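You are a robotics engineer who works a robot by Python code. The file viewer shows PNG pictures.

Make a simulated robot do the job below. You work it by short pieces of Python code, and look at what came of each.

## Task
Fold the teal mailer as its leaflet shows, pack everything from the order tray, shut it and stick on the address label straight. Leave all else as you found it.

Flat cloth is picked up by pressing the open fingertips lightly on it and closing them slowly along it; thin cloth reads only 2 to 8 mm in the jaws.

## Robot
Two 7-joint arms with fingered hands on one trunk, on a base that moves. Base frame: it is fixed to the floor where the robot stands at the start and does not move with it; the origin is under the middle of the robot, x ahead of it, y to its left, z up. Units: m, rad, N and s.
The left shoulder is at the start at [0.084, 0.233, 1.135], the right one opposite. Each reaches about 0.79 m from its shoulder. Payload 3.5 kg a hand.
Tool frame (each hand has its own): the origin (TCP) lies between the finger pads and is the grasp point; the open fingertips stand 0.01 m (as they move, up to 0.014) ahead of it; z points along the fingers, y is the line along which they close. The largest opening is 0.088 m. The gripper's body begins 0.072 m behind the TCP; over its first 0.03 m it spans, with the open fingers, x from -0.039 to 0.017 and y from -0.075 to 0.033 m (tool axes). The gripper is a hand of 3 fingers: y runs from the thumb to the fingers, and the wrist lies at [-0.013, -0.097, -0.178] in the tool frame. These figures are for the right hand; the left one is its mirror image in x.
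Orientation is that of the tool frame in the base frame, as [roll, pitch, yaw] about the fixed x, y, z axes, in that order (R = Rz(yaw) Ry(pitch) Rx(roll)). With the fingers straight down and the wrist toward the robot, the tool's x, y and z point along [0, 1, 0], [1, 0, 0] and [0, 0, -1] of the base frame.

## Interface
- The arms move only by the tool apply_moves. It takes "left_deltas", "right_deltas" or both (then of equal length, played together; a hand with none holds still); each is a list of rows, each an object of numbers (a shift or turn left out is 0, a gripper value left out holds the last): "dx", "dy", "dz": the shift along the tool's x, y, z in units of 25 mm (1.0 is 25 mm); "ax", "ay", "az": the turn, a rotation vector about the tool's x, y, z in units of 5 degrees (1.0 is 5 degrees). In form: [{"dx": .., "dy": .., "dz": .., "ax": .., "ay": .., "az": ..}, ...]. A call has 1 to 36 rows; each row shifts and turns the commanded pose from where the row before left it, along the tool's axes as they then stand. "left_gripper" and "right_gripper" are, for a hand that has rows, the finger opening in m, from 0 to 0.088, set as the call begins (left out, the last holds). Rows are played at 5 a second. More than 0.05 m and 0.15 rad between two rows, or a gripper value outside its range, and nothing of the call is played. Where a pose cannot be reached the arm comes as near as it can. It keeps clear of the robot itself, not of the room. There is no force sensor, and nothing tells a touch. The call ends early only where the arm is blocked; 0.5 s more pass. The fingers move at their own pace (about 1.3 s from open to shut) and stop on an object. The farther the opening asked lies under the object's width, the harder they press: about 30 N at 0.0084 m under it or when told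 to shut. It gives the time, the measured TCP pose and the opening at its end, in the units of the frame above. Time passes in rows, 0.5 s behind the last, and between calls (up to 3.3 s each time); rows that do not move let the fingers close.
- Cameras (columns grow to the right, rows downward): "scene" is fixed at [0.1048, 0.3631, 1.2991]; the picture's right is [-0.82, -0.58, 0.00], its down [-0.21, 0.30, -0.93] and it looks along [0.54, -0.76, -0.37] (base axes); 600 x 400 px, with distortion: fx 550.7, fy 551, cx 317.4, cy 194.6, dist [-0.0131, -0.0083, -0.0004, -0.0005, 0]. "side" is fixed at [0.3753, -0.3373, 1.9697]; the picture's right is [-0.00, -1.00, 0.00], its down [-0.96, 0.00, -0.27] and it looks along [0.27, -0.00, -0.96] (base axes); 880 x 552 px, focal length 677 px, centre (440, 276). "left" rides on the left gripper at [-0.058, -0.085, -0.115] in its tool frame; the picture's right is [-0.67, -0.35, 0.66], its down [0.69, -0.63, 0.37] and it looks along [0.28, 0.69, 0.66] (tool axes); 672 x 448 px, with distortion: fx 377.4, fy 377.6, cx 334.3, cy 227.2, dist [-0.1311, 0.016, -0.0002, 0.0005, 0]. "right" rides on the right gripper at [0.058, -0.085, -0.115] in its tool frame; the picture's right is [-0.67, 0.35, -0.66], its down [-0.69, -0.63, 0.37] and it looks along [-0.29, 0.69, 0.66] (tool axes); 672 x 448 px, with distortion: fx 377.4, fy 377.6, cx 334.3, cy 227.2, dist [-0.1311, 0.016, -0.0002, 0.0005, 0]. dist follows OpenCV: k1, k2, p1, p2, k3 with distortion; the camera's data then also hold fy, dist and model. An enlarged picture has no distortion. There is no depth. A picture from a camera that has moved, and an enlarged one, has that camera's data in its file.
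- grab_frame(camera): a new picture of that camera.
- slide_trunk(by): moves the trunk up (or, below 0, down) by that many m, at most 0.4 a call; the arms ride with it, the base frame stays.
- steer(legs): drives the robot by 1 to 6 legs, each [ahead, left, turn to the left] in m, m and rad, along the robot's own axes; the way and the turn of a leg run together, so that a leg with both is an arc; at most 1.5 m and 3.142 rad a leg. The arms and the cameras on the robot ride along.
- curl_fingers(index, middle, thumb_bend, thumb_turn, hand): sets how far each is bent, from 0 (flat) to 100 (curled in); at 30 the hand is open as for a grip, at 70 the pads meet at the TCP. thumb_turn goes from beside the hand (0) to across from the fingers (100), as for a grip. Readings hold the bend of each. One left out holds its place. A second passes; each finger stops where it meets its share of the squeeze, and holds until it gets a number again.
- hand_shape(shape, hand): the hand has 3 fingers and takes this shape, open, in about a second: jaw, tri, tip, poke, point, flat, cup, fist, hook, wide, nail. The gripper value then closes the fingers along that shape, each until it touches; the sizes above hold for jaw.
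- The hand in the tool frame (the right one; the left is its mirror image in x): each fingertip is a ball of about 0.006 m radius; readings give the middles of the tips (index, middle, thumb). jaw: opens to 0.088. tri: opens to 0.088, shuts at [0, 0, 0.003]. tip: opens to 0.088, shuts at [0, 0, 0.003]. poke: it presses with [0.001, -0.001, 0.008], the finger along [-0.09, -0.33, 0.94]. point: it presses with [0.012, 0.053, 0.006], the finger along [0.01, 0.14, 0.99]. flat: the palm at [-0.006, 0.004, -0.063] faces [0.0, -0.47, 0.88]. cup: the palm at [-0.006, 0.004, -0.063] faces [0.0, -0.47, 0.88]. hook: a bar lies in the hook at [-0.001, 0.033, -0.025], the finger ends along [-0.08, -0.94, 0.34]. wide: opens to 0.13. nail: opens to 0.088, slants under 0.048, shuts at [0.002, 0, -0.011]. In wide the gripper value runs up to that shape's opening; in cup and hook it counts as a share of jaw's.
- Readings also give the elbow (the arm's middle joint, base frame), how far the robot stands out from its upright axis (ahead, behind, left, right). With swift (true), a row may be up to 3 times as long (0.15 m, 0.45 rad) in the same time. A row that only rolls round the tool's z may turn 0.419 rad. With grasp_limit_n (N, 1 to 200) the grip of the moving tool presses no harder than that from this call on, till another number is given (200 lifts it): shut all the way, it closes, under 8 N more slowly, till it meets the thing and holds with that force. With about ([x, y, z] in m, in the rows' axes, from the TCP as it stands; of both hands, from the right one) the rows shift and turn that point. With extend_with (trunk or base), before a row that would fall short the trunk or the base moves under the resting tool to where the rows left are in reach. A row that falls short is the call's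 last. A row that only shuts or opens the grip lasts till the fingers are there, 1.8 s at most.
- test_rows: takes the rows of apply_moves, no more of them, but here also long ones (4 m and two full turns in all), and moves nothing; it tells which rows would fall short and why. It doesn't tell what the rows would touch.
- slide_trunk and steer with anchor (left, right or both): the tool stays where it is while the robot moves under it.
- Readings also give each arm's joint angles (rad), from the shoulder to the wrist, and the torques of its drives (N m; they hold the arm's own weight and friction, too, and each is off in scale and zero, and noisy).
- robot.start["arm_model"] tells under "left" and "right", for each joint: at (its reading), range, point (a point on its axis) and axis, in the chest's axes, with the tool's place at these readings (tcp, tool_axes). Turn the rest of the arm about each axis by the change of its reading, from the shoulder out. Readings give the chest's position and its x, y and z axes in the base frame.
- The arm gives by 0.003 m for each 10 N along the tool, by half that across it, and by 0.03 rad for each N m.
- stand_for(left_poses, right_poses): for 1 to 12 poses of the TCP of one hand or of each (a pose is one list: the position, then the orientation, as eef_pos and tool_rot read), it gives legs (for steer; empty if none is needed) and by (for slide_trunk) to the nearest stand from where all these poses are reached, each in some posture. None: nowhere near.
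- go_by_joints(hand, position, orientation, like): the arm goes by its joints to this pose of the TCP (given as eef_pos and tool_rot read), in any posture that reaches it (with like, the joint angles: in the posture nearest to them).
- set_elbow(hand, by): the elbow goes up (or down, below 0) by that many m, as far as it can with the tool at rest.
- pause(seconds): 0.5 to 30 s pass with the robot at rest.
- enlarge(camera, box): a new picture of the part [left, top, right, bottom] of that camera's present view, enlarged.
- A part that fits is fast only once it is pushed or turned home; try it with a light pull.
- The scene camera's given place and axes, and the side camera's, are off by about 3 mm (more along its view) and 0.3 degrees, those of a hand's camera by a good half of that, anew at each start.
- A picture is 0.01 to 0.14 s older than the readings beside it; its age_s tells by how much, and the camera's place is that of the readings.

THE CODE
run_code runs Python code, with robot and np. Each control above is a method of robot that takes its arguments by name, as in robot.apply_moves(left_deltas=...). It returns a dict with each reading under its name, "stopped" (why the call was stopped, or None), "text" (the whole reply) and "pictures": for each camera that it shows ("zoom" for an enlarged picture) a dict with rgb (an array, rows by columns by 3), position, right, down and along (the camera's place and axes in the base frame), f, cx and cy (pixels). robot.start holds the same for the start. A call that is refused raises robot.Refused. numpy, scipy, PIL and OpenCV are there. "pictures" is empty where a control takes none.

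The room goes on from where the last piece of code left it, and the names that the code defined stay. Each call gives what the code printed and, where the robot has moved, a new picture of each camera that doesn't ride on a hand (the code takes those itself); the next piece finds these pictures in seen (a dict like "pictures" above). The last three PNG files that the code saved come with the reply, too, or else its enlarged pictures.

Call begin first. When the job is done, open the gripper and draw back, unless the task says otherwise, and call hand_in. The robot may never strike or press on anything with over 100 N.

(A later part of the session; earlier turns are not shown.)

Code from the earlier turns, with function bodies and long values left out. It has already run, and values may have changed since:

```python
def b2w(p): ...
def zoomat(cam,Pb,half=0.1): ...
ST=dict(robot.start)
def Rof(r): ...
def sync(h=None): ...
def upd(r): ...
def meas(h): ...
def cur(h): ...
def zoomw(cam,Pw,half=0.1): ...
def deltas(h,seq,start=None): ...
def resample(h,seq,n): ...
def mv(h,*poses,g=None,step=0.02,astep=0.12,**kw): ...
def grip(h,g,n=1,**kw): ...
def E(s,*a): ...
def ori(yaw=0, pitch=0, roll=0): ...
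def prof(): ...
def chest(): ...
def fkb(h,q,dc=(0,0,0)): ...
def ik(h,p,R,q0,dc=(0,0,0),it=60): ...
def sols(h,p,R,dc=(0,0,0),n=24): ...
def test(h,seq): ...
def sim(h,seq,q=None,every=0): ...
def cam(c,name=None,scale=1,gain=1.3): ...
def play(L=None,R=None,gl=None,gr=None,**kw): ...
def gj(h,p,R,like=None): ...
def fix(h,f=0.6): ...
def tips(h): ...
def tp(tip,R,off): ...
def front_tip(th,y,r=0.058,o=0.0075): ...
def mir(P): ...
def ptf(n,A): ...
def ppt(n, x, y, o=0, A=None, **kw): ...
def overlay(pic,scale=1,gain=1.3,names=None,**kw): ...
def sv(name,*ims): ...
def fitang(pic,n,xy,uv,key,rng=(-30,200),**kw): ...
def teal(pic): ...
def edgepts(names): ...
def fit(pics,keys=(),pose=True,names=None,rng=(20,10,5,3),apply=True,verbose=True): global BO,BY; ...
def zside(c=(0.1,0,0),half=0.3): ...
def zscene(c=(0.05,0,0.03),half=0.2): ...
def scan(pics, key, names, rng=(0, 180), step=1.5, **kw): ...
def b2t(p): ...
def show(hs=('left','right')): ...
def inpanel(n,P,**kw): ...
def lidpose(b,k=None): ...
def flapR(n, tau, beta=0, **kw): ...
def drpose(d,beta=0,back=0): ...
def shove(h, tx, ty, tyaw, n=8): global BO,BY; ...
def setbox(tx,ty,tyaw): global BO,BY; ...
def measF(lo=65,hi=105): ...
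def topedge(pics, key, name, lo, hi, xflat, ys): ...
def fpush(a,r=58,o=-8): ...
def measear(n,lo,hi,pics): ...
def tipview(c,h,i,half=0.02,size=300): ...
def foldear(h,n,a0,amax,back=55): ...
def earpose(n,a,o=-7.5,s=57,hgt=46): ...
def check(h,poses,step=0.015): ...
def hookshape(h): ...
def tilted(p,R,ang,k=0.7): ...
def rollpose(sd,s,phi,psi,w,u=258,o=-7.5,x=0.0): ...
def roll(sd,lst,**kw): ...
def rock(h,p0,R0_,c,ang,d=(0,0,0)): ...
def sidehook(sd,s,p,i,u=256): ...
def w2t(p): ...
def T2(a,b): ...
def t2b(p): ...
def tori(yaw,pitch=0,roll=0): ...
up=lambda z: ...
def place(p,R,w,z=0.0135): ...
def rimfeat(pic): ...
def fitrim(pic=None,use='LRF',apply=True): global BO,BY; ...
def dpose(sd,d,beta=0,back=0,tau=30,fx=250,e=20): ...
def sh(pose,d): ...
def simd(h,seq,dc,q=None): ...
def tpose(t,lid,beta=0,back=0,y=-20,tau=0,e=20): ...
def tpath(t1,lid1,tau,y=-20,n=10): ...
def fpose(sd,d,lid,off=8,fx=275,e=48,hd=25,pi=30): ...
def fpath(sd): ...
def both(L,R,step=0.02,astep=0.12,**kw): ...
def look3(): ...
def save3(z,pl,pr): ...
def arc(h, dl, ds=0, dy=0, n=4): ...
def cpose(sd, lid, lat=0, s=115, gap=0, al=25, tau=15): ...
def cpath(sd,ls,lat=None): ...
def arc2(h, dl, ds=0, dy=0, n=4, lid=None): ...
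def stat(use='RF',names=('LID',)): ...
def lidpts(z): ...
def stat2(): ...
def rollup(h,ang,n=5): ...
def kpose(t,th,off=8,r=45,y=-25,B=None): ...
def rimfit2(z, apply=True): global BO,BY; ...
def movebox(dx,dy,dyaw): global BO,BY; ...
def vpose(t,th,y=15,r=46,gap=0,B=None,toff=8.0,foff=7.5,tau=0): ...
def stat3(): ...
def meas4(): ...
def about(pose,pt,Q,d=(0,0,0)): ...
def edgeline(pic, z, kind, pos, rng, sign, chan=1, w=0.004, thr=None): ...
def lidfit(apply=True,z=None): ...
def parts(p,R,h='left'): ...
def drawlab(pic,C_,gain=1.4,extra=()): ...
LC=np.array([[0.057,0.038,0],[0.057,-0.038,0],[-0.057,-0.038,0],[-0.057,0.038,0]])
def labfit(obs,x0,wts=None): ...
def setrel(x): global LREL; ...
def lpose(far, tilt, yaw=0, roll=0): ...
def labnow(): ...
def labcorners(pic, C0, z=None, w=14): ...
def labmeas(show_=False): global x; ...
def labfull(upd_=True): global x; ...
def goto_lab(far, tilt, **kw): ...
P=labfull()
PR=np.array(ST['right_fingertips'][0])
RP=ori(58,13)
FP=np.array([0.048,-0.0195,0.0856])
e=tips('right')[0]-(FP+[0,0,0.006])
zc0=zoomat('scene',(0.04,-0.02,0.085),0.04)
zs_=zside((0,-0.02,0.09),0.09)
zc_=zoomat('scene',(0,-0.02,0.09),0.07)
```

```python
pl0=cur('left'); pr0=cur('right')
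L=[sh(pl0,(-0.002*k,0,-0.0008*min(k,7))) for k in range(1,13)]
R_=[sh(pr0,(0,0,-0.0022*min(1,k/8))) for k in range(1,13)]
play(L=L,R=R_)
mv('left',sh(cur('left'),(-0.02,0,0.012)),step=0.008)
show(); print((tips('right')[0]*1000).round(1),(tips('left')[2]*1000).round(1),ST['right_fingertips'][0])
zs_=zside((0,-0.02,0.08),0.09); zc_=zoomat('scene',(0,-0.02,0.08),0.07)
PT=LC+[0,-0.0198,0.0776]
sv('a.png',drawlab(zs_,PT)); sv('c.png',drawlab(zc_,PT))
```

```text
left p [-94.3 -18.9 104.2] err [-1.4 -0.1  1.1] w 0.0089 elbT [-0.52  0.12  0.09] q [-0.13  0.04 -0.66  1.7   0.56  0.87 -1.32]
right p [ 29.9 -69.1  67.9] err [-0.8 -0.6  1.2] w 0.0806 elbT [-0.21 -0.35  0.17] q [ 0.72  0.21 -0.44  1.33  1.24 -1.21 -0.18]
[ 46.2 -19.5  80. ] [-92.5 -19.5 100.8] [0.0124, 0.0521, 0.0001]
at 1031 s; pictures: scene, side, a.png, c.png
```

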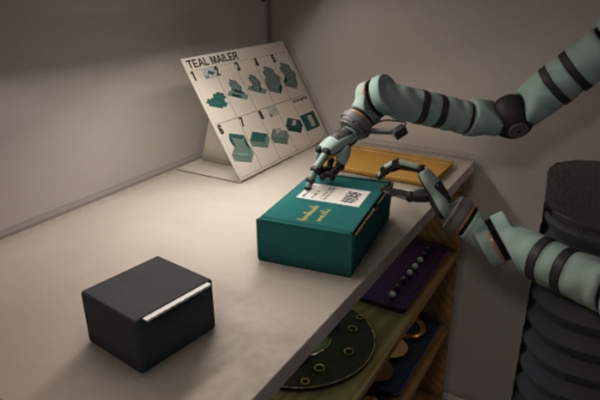

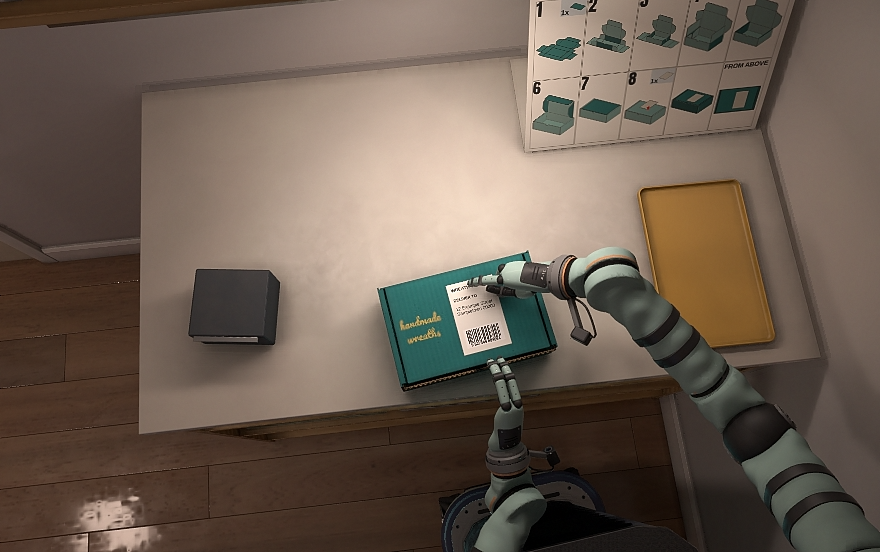

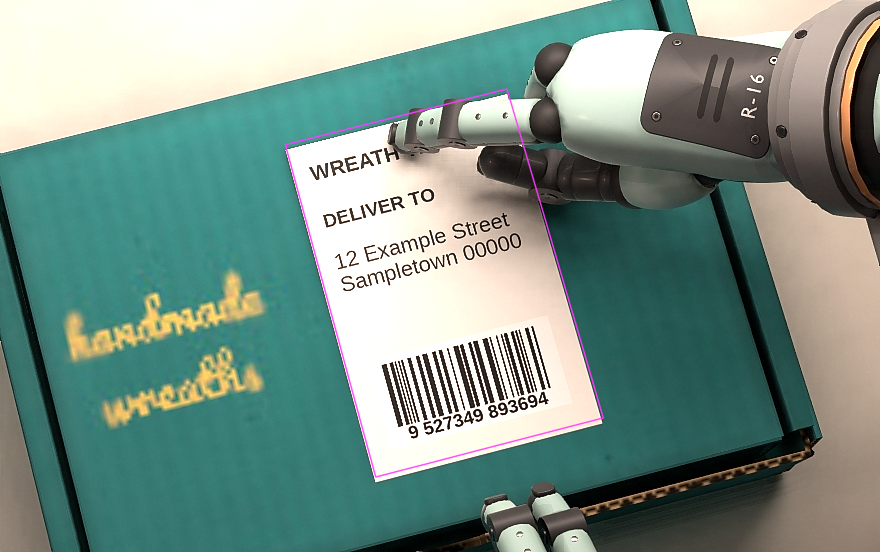

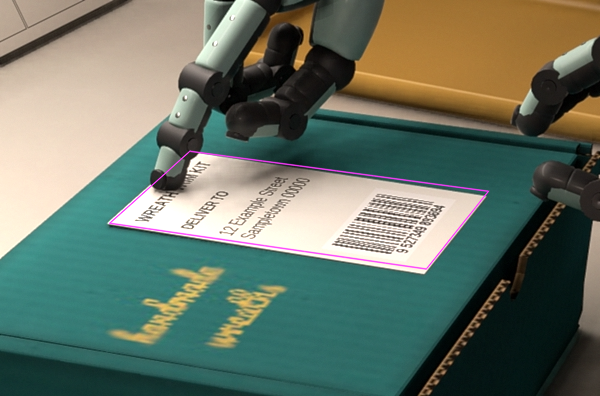

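```python
mv('left',sh(cur('left'),(-0.01,0.03,0.04)),((-0.08,0.16,0.17),ori(-15,55)),astep=0.08)
def labedges(z=None):
    z=z or zside((0,0,0.077),0.10); lidL=edgeline(z,0.077,'x',0.1125,(-0.07,0.07),-1,w=0.004); lidF=edgeline(z,0.077,'y',-0.078,(-0.1,0.1),1); lidB=edgeline(z,0.077,'y',0.078,(0.0,0.1),1,chan=0)
    L=edgeline(z,0.0777,'x',0.018,(-0.052,0.05),-1,chan=0,w=0.005); R=edgeline(z,0.0777,'x',-0.058,(-0.052,0.0),1,chan=0,w=0.005); N=edgeline(z,0.0777,'y',-0.058,(-0.053,0.013),1,chan=0,w=0.005)
    f=lambda t:tuple(float(v) for v in t)
    print('lid L',f(lidL),'F',f(lidF),'B',f(lidB),'| label L',f(L),'R',f(R),'near',f(N)); return z
labedges()
p0=cur('right')
mv('right',sh(p0,(0.0035,0,0)),step=0.001); print((tips('right')[0]*1000).round(1)); z=labedges()
sv('a.png',drawlab(z,PT))
```

```text
lid L (112.5, -0.05) F (-78.03, -0.02) B (78.0, 0.02) | label L (18.69, -0.05) R (-57.13, -0.12) near (-58.62, -0.0)
[ 48.  -18.7  80.7]
lid L (112.51, -0.05) F (-78.03, -0.01) B (78.01, 0.02) | label L (18.69, -0.05) R (-57.13, -0.11) near (-58.61, 0.01)
at 1036 s; pictures: scene, side, a.png
```

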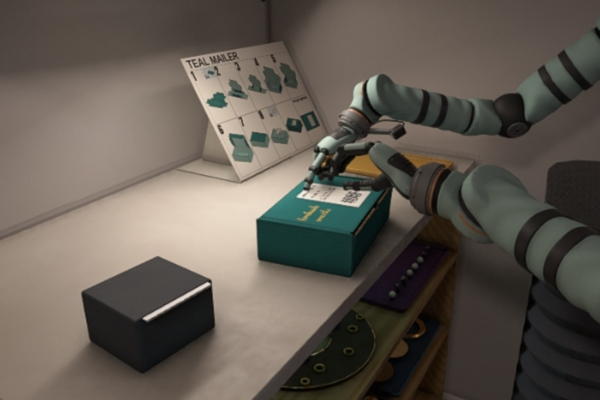

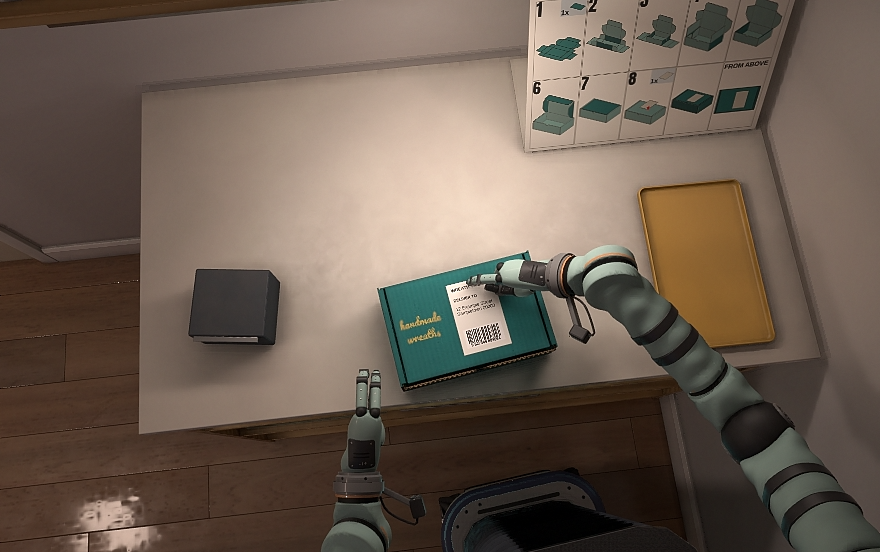

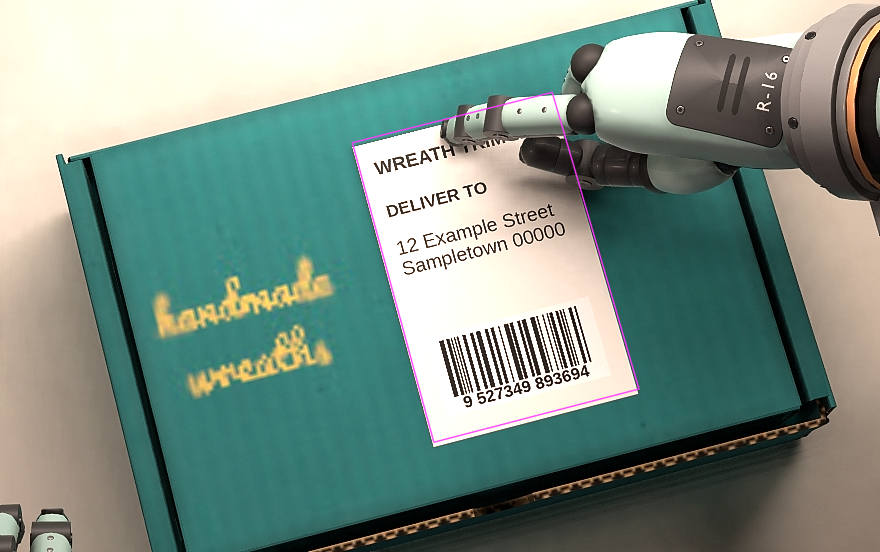

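```python
print([k for k in ST if 'right' in k])
ZC=0.0800
def press(x_,y_,depth,hold=1.2,lift=0.008):
    mv('right',tp((x_,y_,ZC+lift),RP,PR),step=0.012); e=tips('right')[0]-np.array([x_,y_,ZC+lift])
    t0=np.array(ST['right_joint torques']) if 'right_joint torques' in ST else None
    mv('right',tp(np.array((x_,y_,ZC+0.002))-0.5*e,RP,PR),step=0.004); mv('right',tp(np.array((x_,y_,ZC-depth))-0.5*e,RP,PR),step=0.0015)
    upd(robot.pause(seconds=hold))
    s=''
    if t0 is not None:
        pp,RR,P_,A_=fkb('right',np.array(ST['right_joint angles']),(0,0,0)); J=np.cross(A_,tips('right')[0]-P_); s=np.linalg.lstsq(J,np.array(ST['right_joint torques'])-t0,rcond=None)[0].round(1)
    print((x_,y_),'tip',(tips('right')[0]*1000).round(1),'err',((meas('right')[0]-cur('right')[0])*1000).round(1),s)
    mv('right',tp(np.array((x_,y_,ZC+lift))-0.5*e,RP,PR),step=0.004)
mv('right',sh(cur('right'),(0,0,0.008)),step=0.004)
press(0.040,-0.020,0.005)
press(0.043,0.006,0.004); press(0.043,-0.045,0.004)
press(0.0,-0.020,0.004)
mv('right',tp((0.0,-0.12,0.13),RP,PR))
z=labedges(); sv('a.png',drawlab(z,PT))
z2=zoomat('scene',(-0.03,0.03,0.07),0.09); sv('b.png',np.clip(z2['rgb']*1.8,0,255).astype(np.uint8))
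```

```text
['right_eef_pos', 'right_tool_rot', 'right_width', 'right_shape', 'right_bend', 'right_fingertips', 'right_joint angles', 'right_joint torques', 'right_elbow', "right joints allow a turn about the tool's z of", 'right hand out of reach, approached as far as the arm can']
(0.04, -0.02) tip [ 40.4 -18.3  79.7] err [ 0.1 -0.4  2.6] [-0.4  1.  -5.7]
(0.043, 0.006) tip [43.   6.  79.6] err [-0.2  0.3  2.9] [ 0.7  0.5 -4.7]
(0.043, -0.045) tip [ 44.9 -44.1  79.4] err [ 1.  -0.1  2. ] [-1.6 -0.5 -4.6]
(0.0, -0.02) tip [ -0.1 -19.9  78.4] err [-0.5 -0.9  1. ] [-1.9 -0.4 -3.6]
lid L (112.49, -0.01) F (-78.47, -0.0) B (78.01, 0.01) | label L (18.02, -0.49) R (-57.41, -0.64) near (-58.94, -0.36)
at 1061 s; pictures: scene, side, a.png, b.png
```

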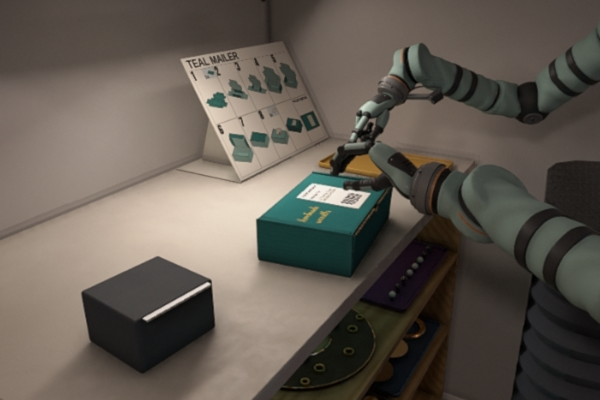

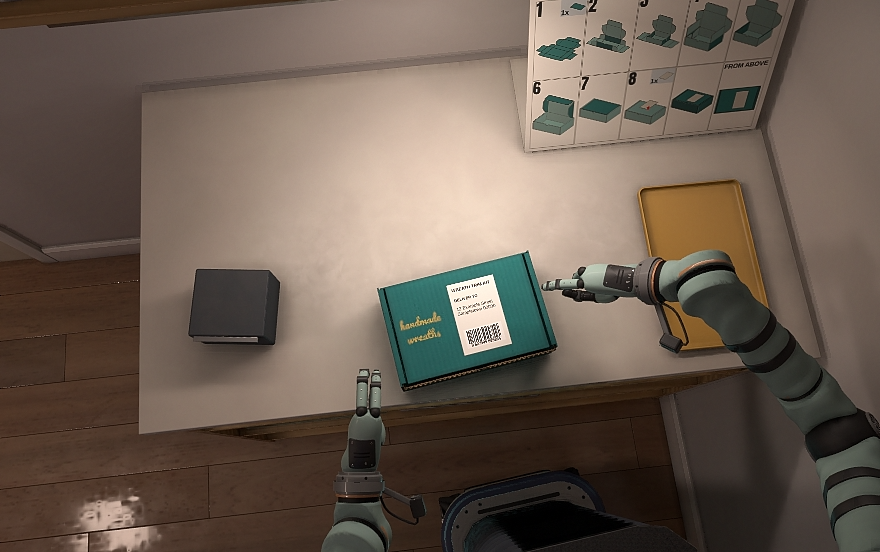

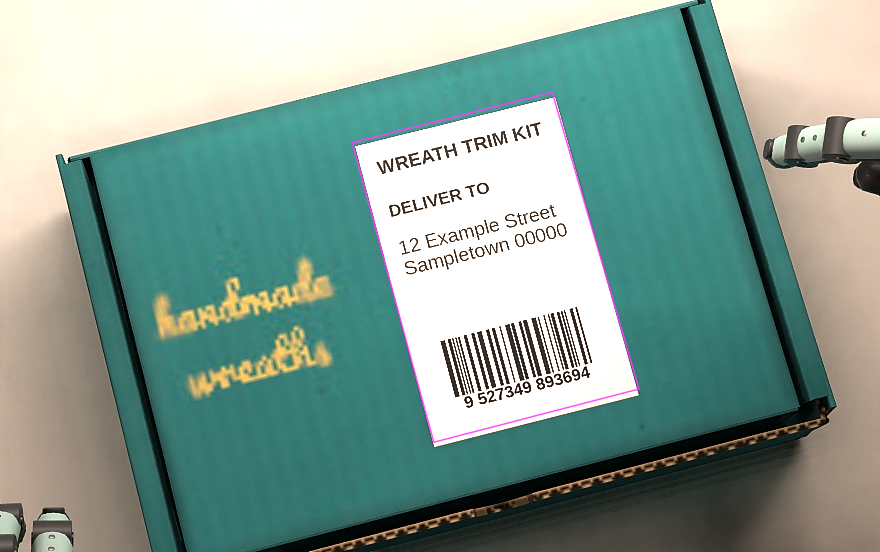

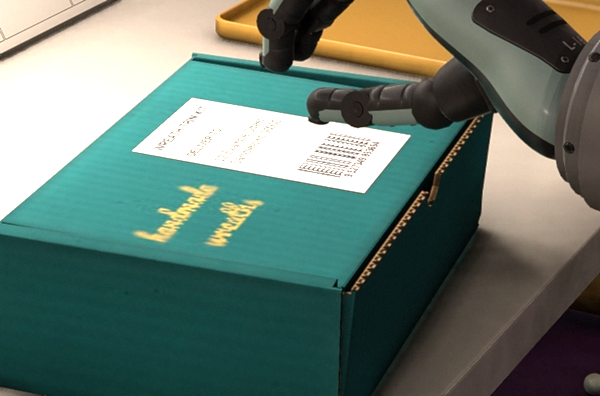

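```python
def rub(x_,y_,d,depth=0.003):
    mv('right',tp((x_,y_,ZC+0.012),RP,PR),step=0.015); e=tips('right')[0]-np.array([x_,y_,ZC+0.012]); t0=np.array(ST['right_joint torques'])
    q=np.array((x_,y_,ZC-depth))-0.5*e
    mv('right',tp(q+[0,0,0.005],RP,PR),step=0.004); mv('right',tp(q,RP,PR),step=0.0015); a=tips('right')[0]
    mv('right',tp(q+d,RP,PR),step=0.001)
    pp,RR,P_,A_=fkb('right',np.array(ST['right_joint angles']),(0,0,0)); J=np.cross(A_,tips('right')[0]-P_); s=np.linalg.lstsq(J,np.array(ST['right_joint torques'])-t0,rcond=None)[0].round(1)
    print('tip',(a*1000).round(1),'->',(tips('right')[0]*1000).round(1),'F',s)
    mv('right',tp(q+d+[0,0,0.012],RP,PR),step=0.004)
rub(0.042,-0.020,np.array([0,0.004,0]))
mv('right',tp((0.0,-0.12,0.13),RP,PR))
z=labedges(); sv('a.png',drawlab(z,PT))
```

```text
tip [ 41.1 -21.3  80.5] -> [ 42.  -18.9  80.2] F [ 0.6  4.3 -5.1]
lid L (112.5, -0.0) F (-78.47, -0.0) B (78.01, 0.01) | label L (18.03, -0.49) R (-57.4, -0.63) near (-58.93, -0.36)
at 1069 s; pictures: scene, side, a.png
```

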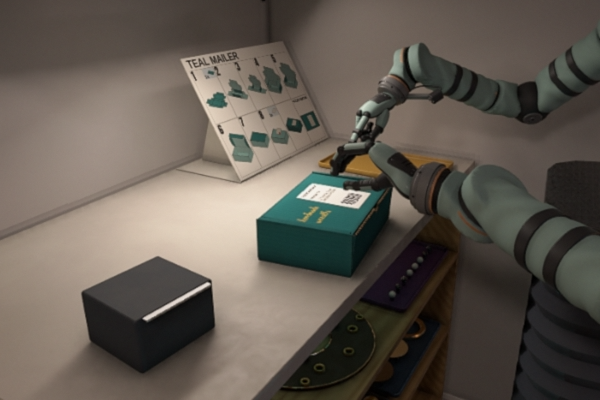

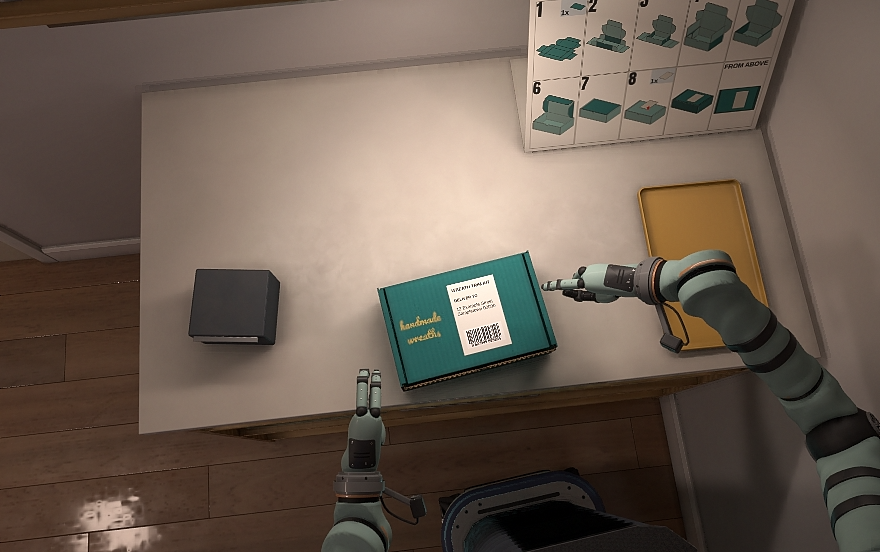

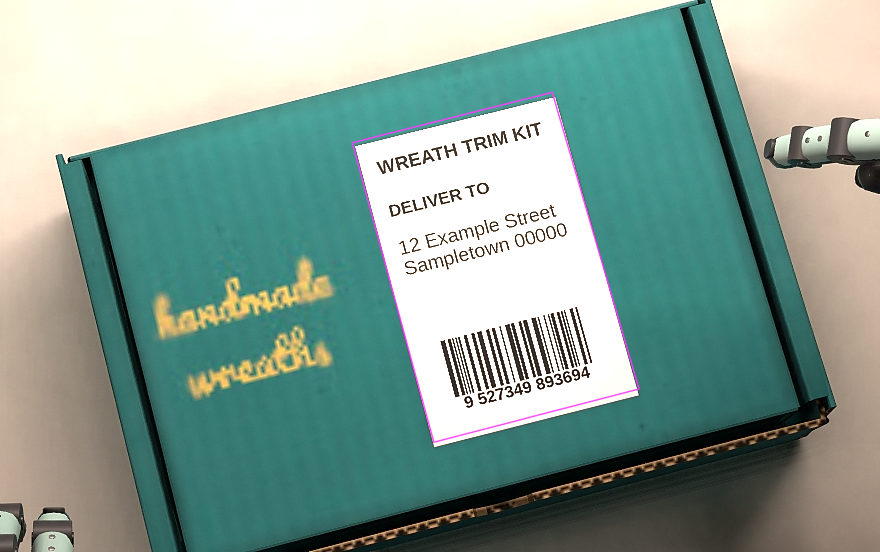

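```python
ZC=0.0775
press(-0.040,-0.020,0.0015,hold=1.0,lift=0.011)
press(-0.043,0.006,0.0015,hold=1.0,lift=0.011); press(-0.043,-0.045,0.0015,hold=1.0,lift=0.011)
ZC=0.0800; RP=ori(80,24)
mv('right',tp((0.03,-0.04,0.10),RP,PR))
rub(0.042,-0.005,np.array([0,-0.012,0]),depth=0.0025)
mv('right',tp((-0.03,-0.16,0.135),ori(58,20),PR))
z=labedges(); sv('a.png',drawlab(z,PT))
z2=zoomat('scene',(-0.03,0.03,0.07),0.09); sv('b.png',np.clip(z2['rgb']*1.6,0,255).astype(np.uint8))
zr=zoomw('right',b2w((-0.07,-0.06,0.075)),0.06); sv('c.png',np.clip(zr['rgb']*1.6,0,255).astype(np.uint8))
```

```text
(-0.04, -0.02) tip [-38.  -21.3  75.5] err [0.7 1.2 0. ] [ 0.2  0.7 -1.9]
(-0.043, 0.006) tip [-41.4   7.   77.1] err [ 0.6 -0.2  1. ] [-0.8 -0.7 -1.3]
(-0.043, -0.045) tip [-41.1 -44.1  77.8] err [ 0.9 -0.1  0.9] [-0.9  1.  -1.8]
tip [42.1 -4.8 78.5] -> [ 43.4 -17.   80.2] F [ 1.1 -0.9 -3.9]
lid L (112.49, -0.01) F (-78.46, -0.01) B (78.02, 0.02) | label L (18.01, -0.49) R (-57.42, -0.63) near (-58.93, -0.36)
at 1097 s; pictures: scene, side, a.png, b.png, c.png
```

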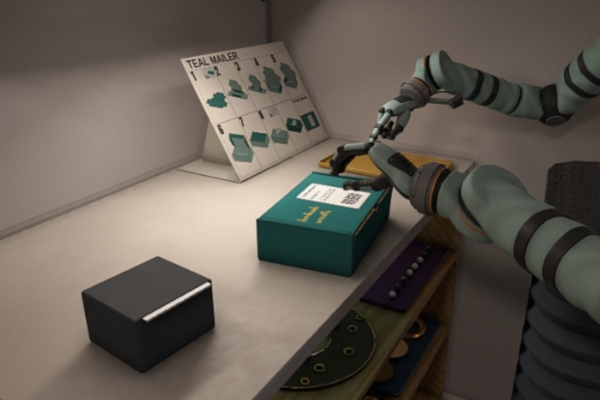

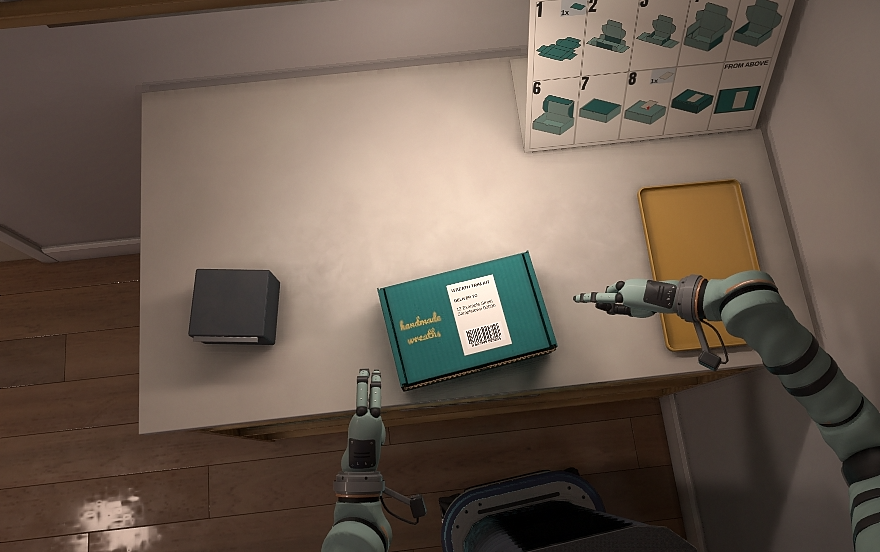

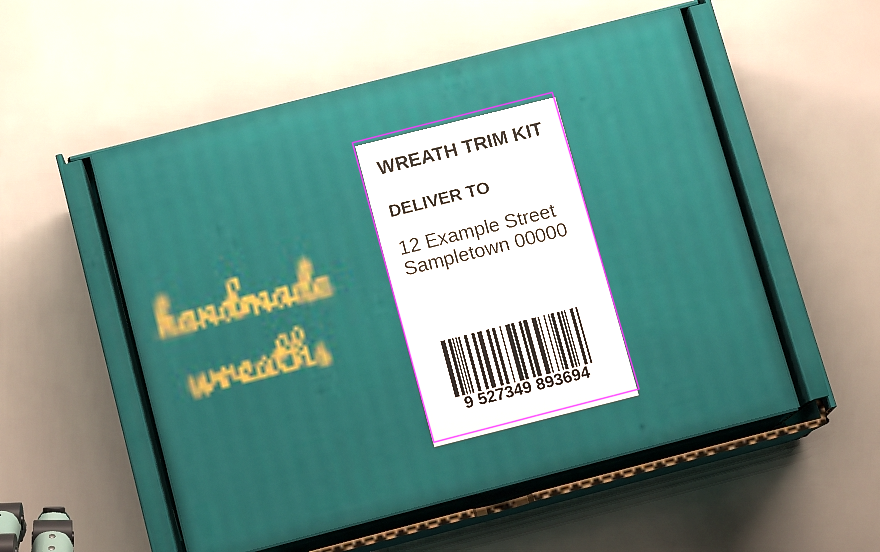

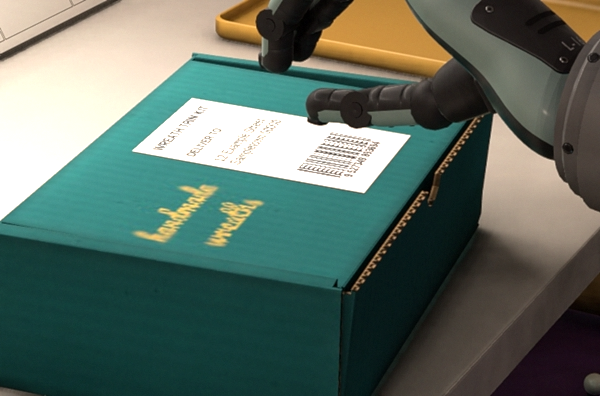

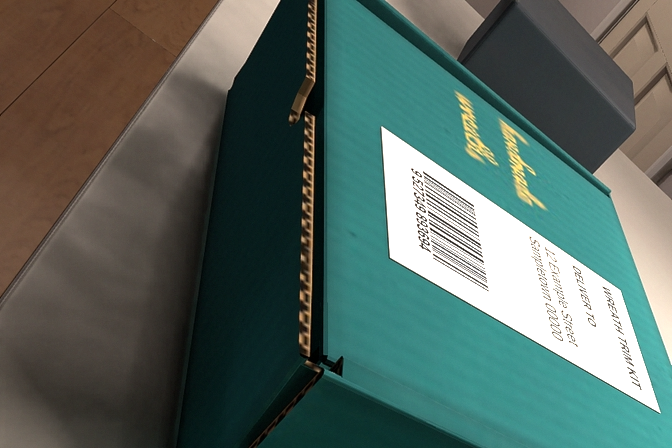

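```python
mv('right',sh(cur('right'),(0,0,0.04)))
upd(robot.hand_shape(shape='flat',hand='right')); upd(robot.pause(seconds=2.0)); TF=np.array(ST['right_fingertips']); print(TF)
RF=ori(70,-5); off=TF[:2].mean(0)
print(((TF-off)@RF.T*1000).round(1))
pa=[tp((0.02,-0.02,0.14),RF,off),tp((0.03,-0.02,0.10),RF,off)]
check('right',pa+[tp((0.03,-0.02,0.075),RF,off)])
fix('right'); mv('right',*pa); fix('right'); show(['right']); print((tips('right')*1000).round(1))
z=zside((0,0,0.077),0.11); sv('a.png',drawlab(z,PT,extra=tips('right')))
z2=zoomat('scene',(0.02,-0.03,0.09),0.07); sv('b.png',np.clip(z2['rgb']*1.6,0,255).astype(np.uint8))
```

```text
[[ 0.0094  0.082  -0.021 ]
 [-0.0085  0.0886 -0.016 ]
 [ 0.0338  0.0481 -0.0388]]
[[ -9.5   0.2   2.8]
 [  9.5  -0.2  -2.8]
 [-43.4 -21.8  23.5]]
right p [   0.3 -102.7   87.6] err [-0.2 -0.5 -0.6] w 0.0001 elbT [-0.17 -0.38  0.24] q [ 0.95  0.4  -0.71  1.35  1.57 -1.52 -0.02]
[[ 20.  -20.9 101.1]
 [ 38.9 -21.3  95.5]
 [-14.  -42.8 121.8]]
at 1103 s; pictures: scene, side, a.png, b.png
```

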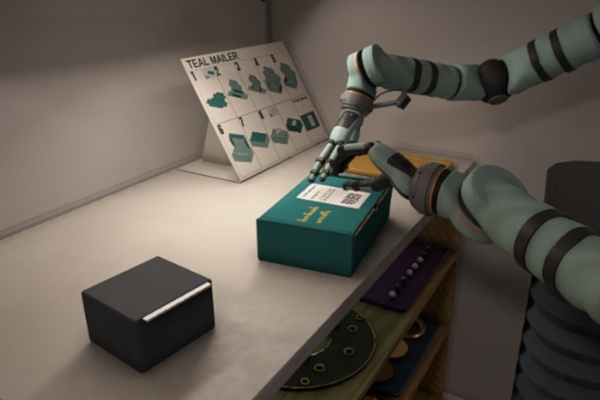

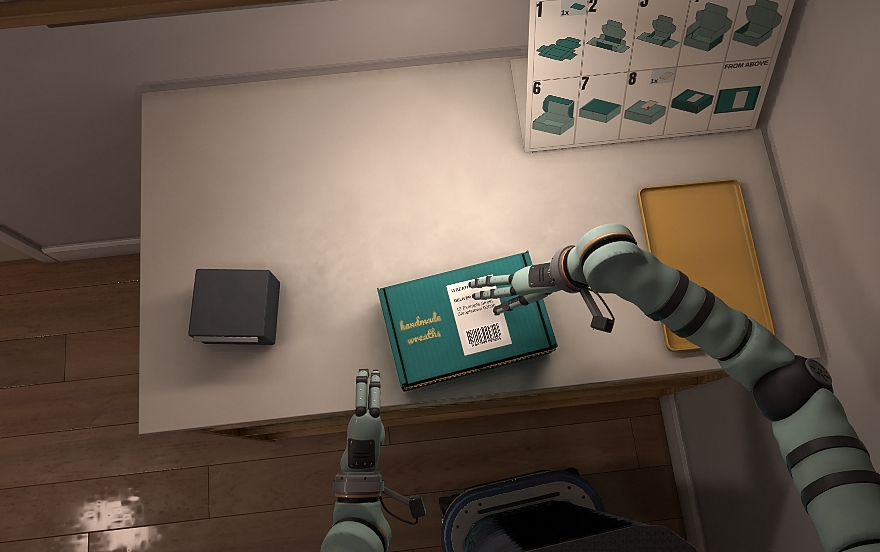

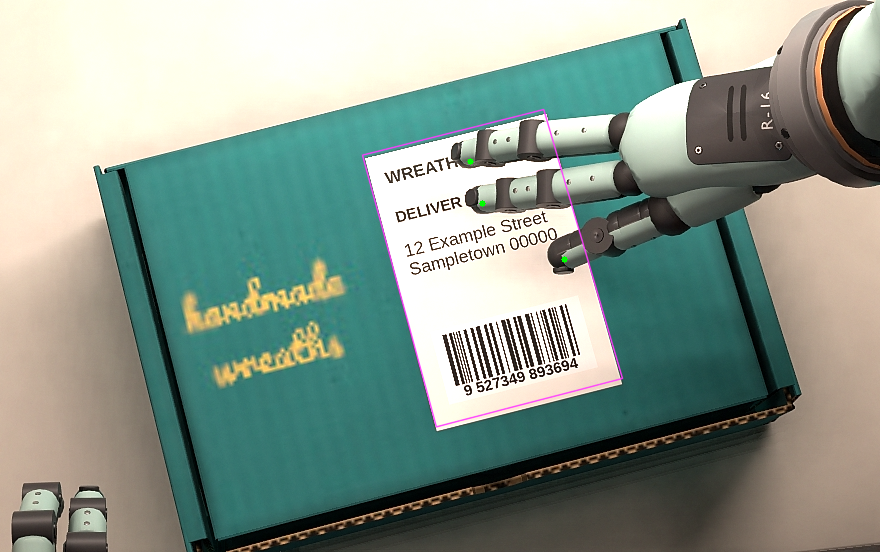

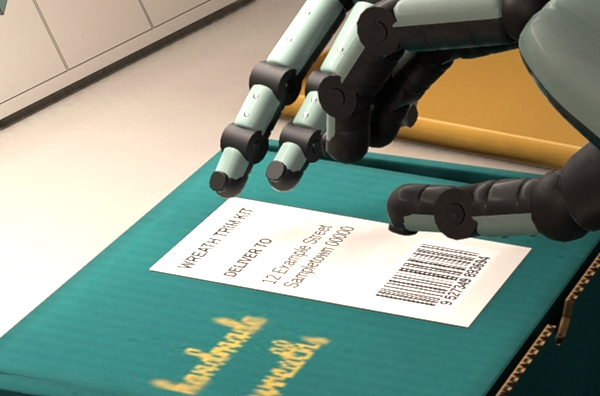

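```python
mv('right',sh(cur('right'),(-0.008,0,-0.010)),step=0.005); t0=np.array(ST['right_joint torques'])
mv('right',sh(cur('right'),(0,0,-0.0095)),step=0.002); print((tips('right')[1]*1000).round(1))
def rel():
    z=zside((0,0,0.077),0.10); F=edgeline(z,0.077,'y',-0.078,(-0.1,0.1),1,w=0.006); N=edgeline(z,0.0777,'y',-0.058,(-0.053,0.013),1,chan=0,w=0.006); return float(F[0]),float(N[0]),float(N[1]-F[1]),z
f0,n0,a0,_=rel(); print(f0,n0,a0)
for k in range(5):
    mv('right',sh(cur('right'),(0.002,0,0)),step=0.001); f,n,a,z=rel()
    pp,RR,P_,A_=fkb('right',np.array(ST['right_joint angles']),(0,0,0)); J=np.cross(A_,tips('right')[1]-P_); s=np.linalg.lstsq(J,np.array(ST['right_joint torques'])-t0,rcond=None)[0].round(1)
    print(k,'tip',(tips('right')[1]*1000).round(1),'box %.2f label-rel %.2f ang %.2f'%(f-f0,(n-f)-(n0-f0),a),s)
    if abs((n-f)-(n0-f0))>1.0 or abs(f-f0)>1.5: break
mv('right',sh(cur('right'),(0,0,0.03)),step=0.005)
z=labedges(); sv('a.png',drawlab(z,PT))
```

```text
[ 33.8 -18.4  81.4]
-78.46 -58.93 -0.33
0 tip [ 34.3 -16.9  79.2] box 0.00 label-rel 0.01 ang -0.35 [ 0.3  0.7 -3.3]
1 tip [ 35.3 -19.7  77.7] box 0.00 label-rel 0.01 ang -0.38 [ 2.1  1.5 -3.4]
2 tip [ 37.  -19.9  78.2] box 0.02 label-rel 0.00 ang -0.36 [ 3.2  1.7 -3.6]
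3 tip [ 39.1 -18.6  78.1] box 0.03 label-rel 0.00 ang -0.35 [ 3.2  2.1 -4.1]
4 tip [ 42.  -17.8  78.3] box 0.05 label-rel -0.01 ang -0.34 [ 0.2 -0.1 -2.1]
lid L (112.49, -0.01) F (-78.41, -0.0) B (78.04, 0.01) | label L (18.01, -0.49) R (-57.41, -0.63) near (-58.9, -0.36)
at 1111 s; pictures: scene, side, a.png
```

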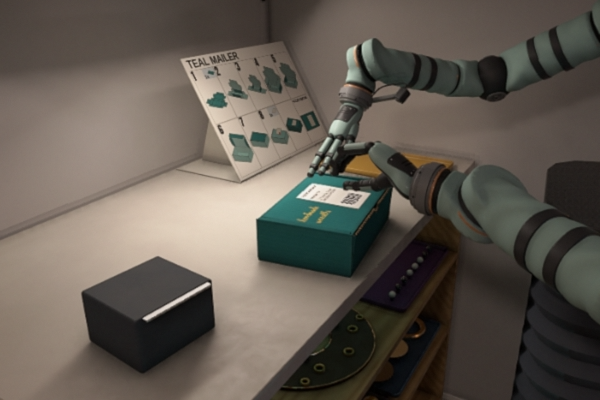

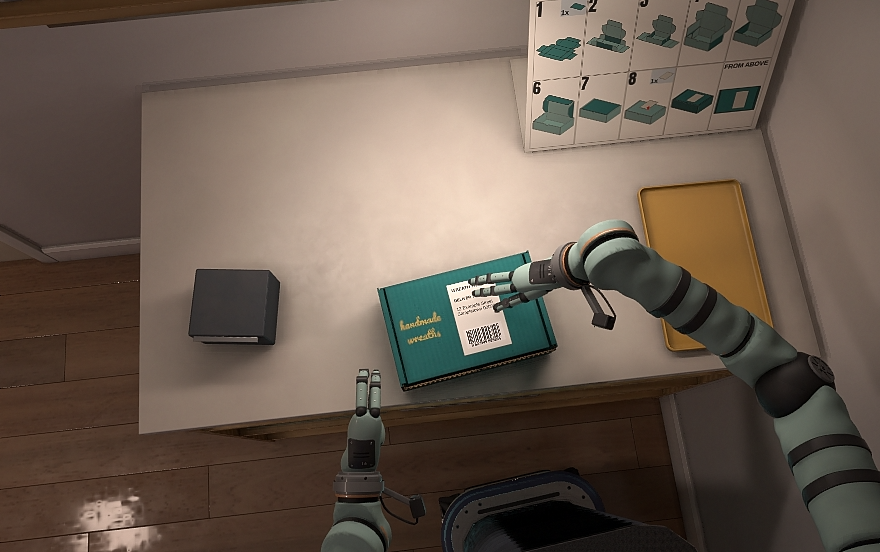

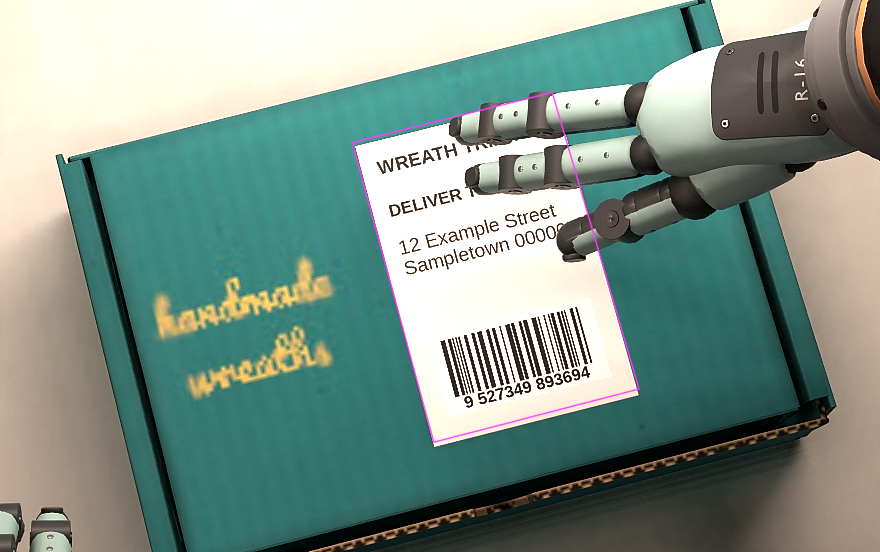

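```python
mv('right',sh(cur('right'),(-0.03,-0.05,0.07)))
upd(robot.hand_shape(shape='jaw',hand='right')); upd(robot.hand_shape(shape='jaw',hand='left'))
pr_=[((-0.08,-0.17,0.21),ori(45,20))]; pl_=[((-0.09,0.22,0.22),ori(-25,35))]
check('right',pr_); check('left',pl_)
both(pl_,pr_,gl=0.088,gr=0.088)
r=upd(robot.steer(legs=[[-0.14,0.06,0.0]])); print(r['stopped']); sync(); show()
upd(robot.pause(seconds=15))
z=labedges(); sv('a.png',np.clip(z['rgb']*1.3,0,255).astype(np.uint8))
now=cam('side'); st=robot.start['pictures']['side']
sv('b.png',(0.5*np.asarray(now['rgb']).astype(float)+0.5*np.asarray(st['rgb']).astype(float)).astype(np.uint8))
z2=zoomat('scene',(0,0,0.05),0.12); sv('c.png',np.clip(z2['rgb']*1.6,0,255).astype(np.uint8))
```

```text
None
left p [-231.   285.6  222. ] err [0. 0. 0.] w 0.0808 elbT [-0.64  0.47  0.44] q [-0.14  1.78 -0.23  2.38  2.62  0.45 -1.3 ]
right p [-218.1 -104.   210.8] err [0. 0. 0.] w 0.0826 elbT [-0.4  -0.47  0.21] q [ 0.55  0.74 -0.39  2.22  1.28 -1.36  0.58]
lid L (112.49, -0.01) F (-78.41, -0.01) B (78.04, 0.01) | label L (18.01, -0.49) R (-57.42, -0.63) near (-58.9, -0.36)
at 1136 s; pictures: scene, side, a.png, b.png, c.png
```

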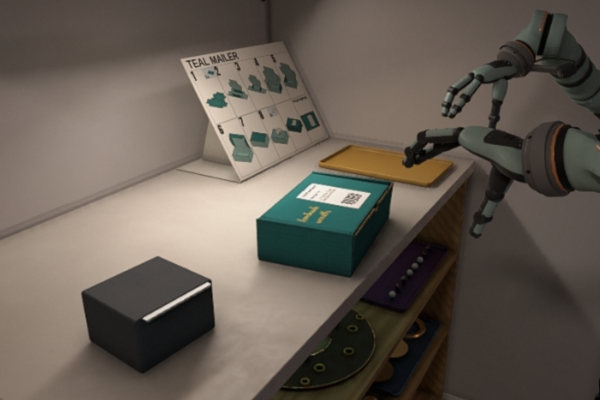

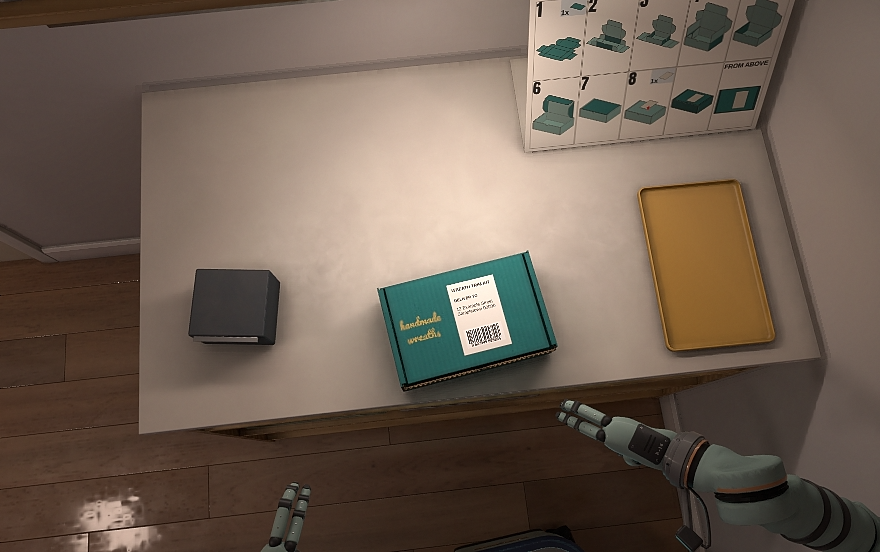

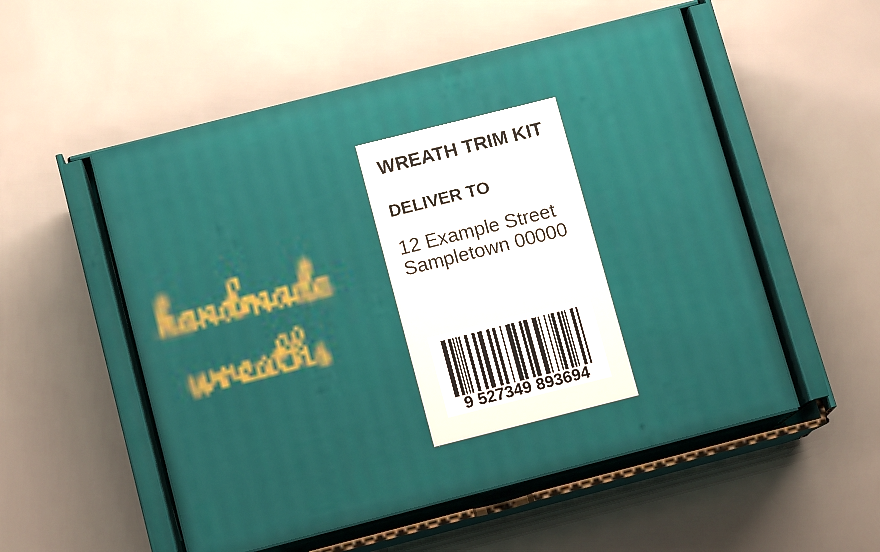

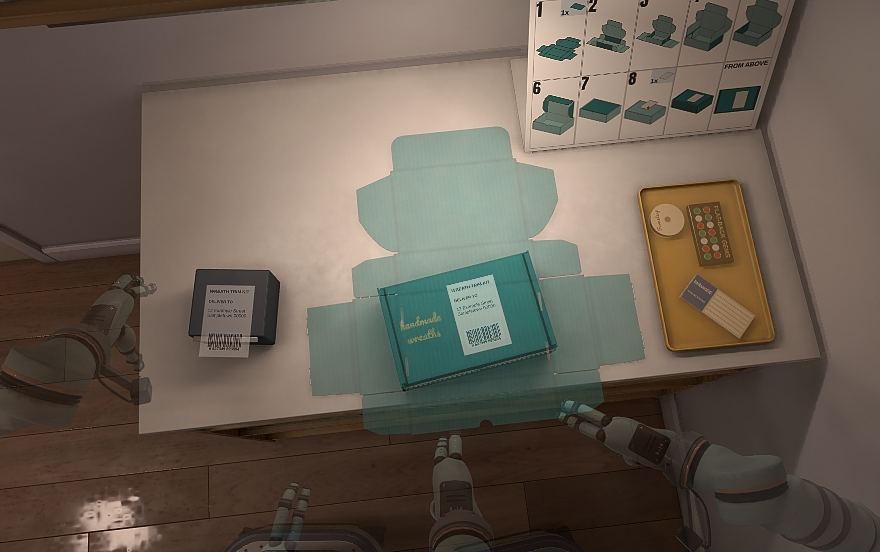

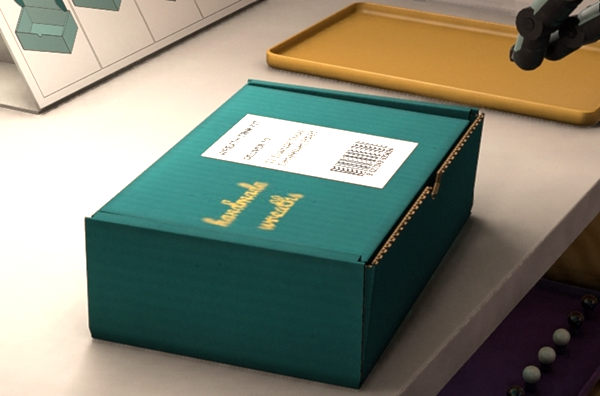

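Request:
hand_in()

```text
Handed in.
```

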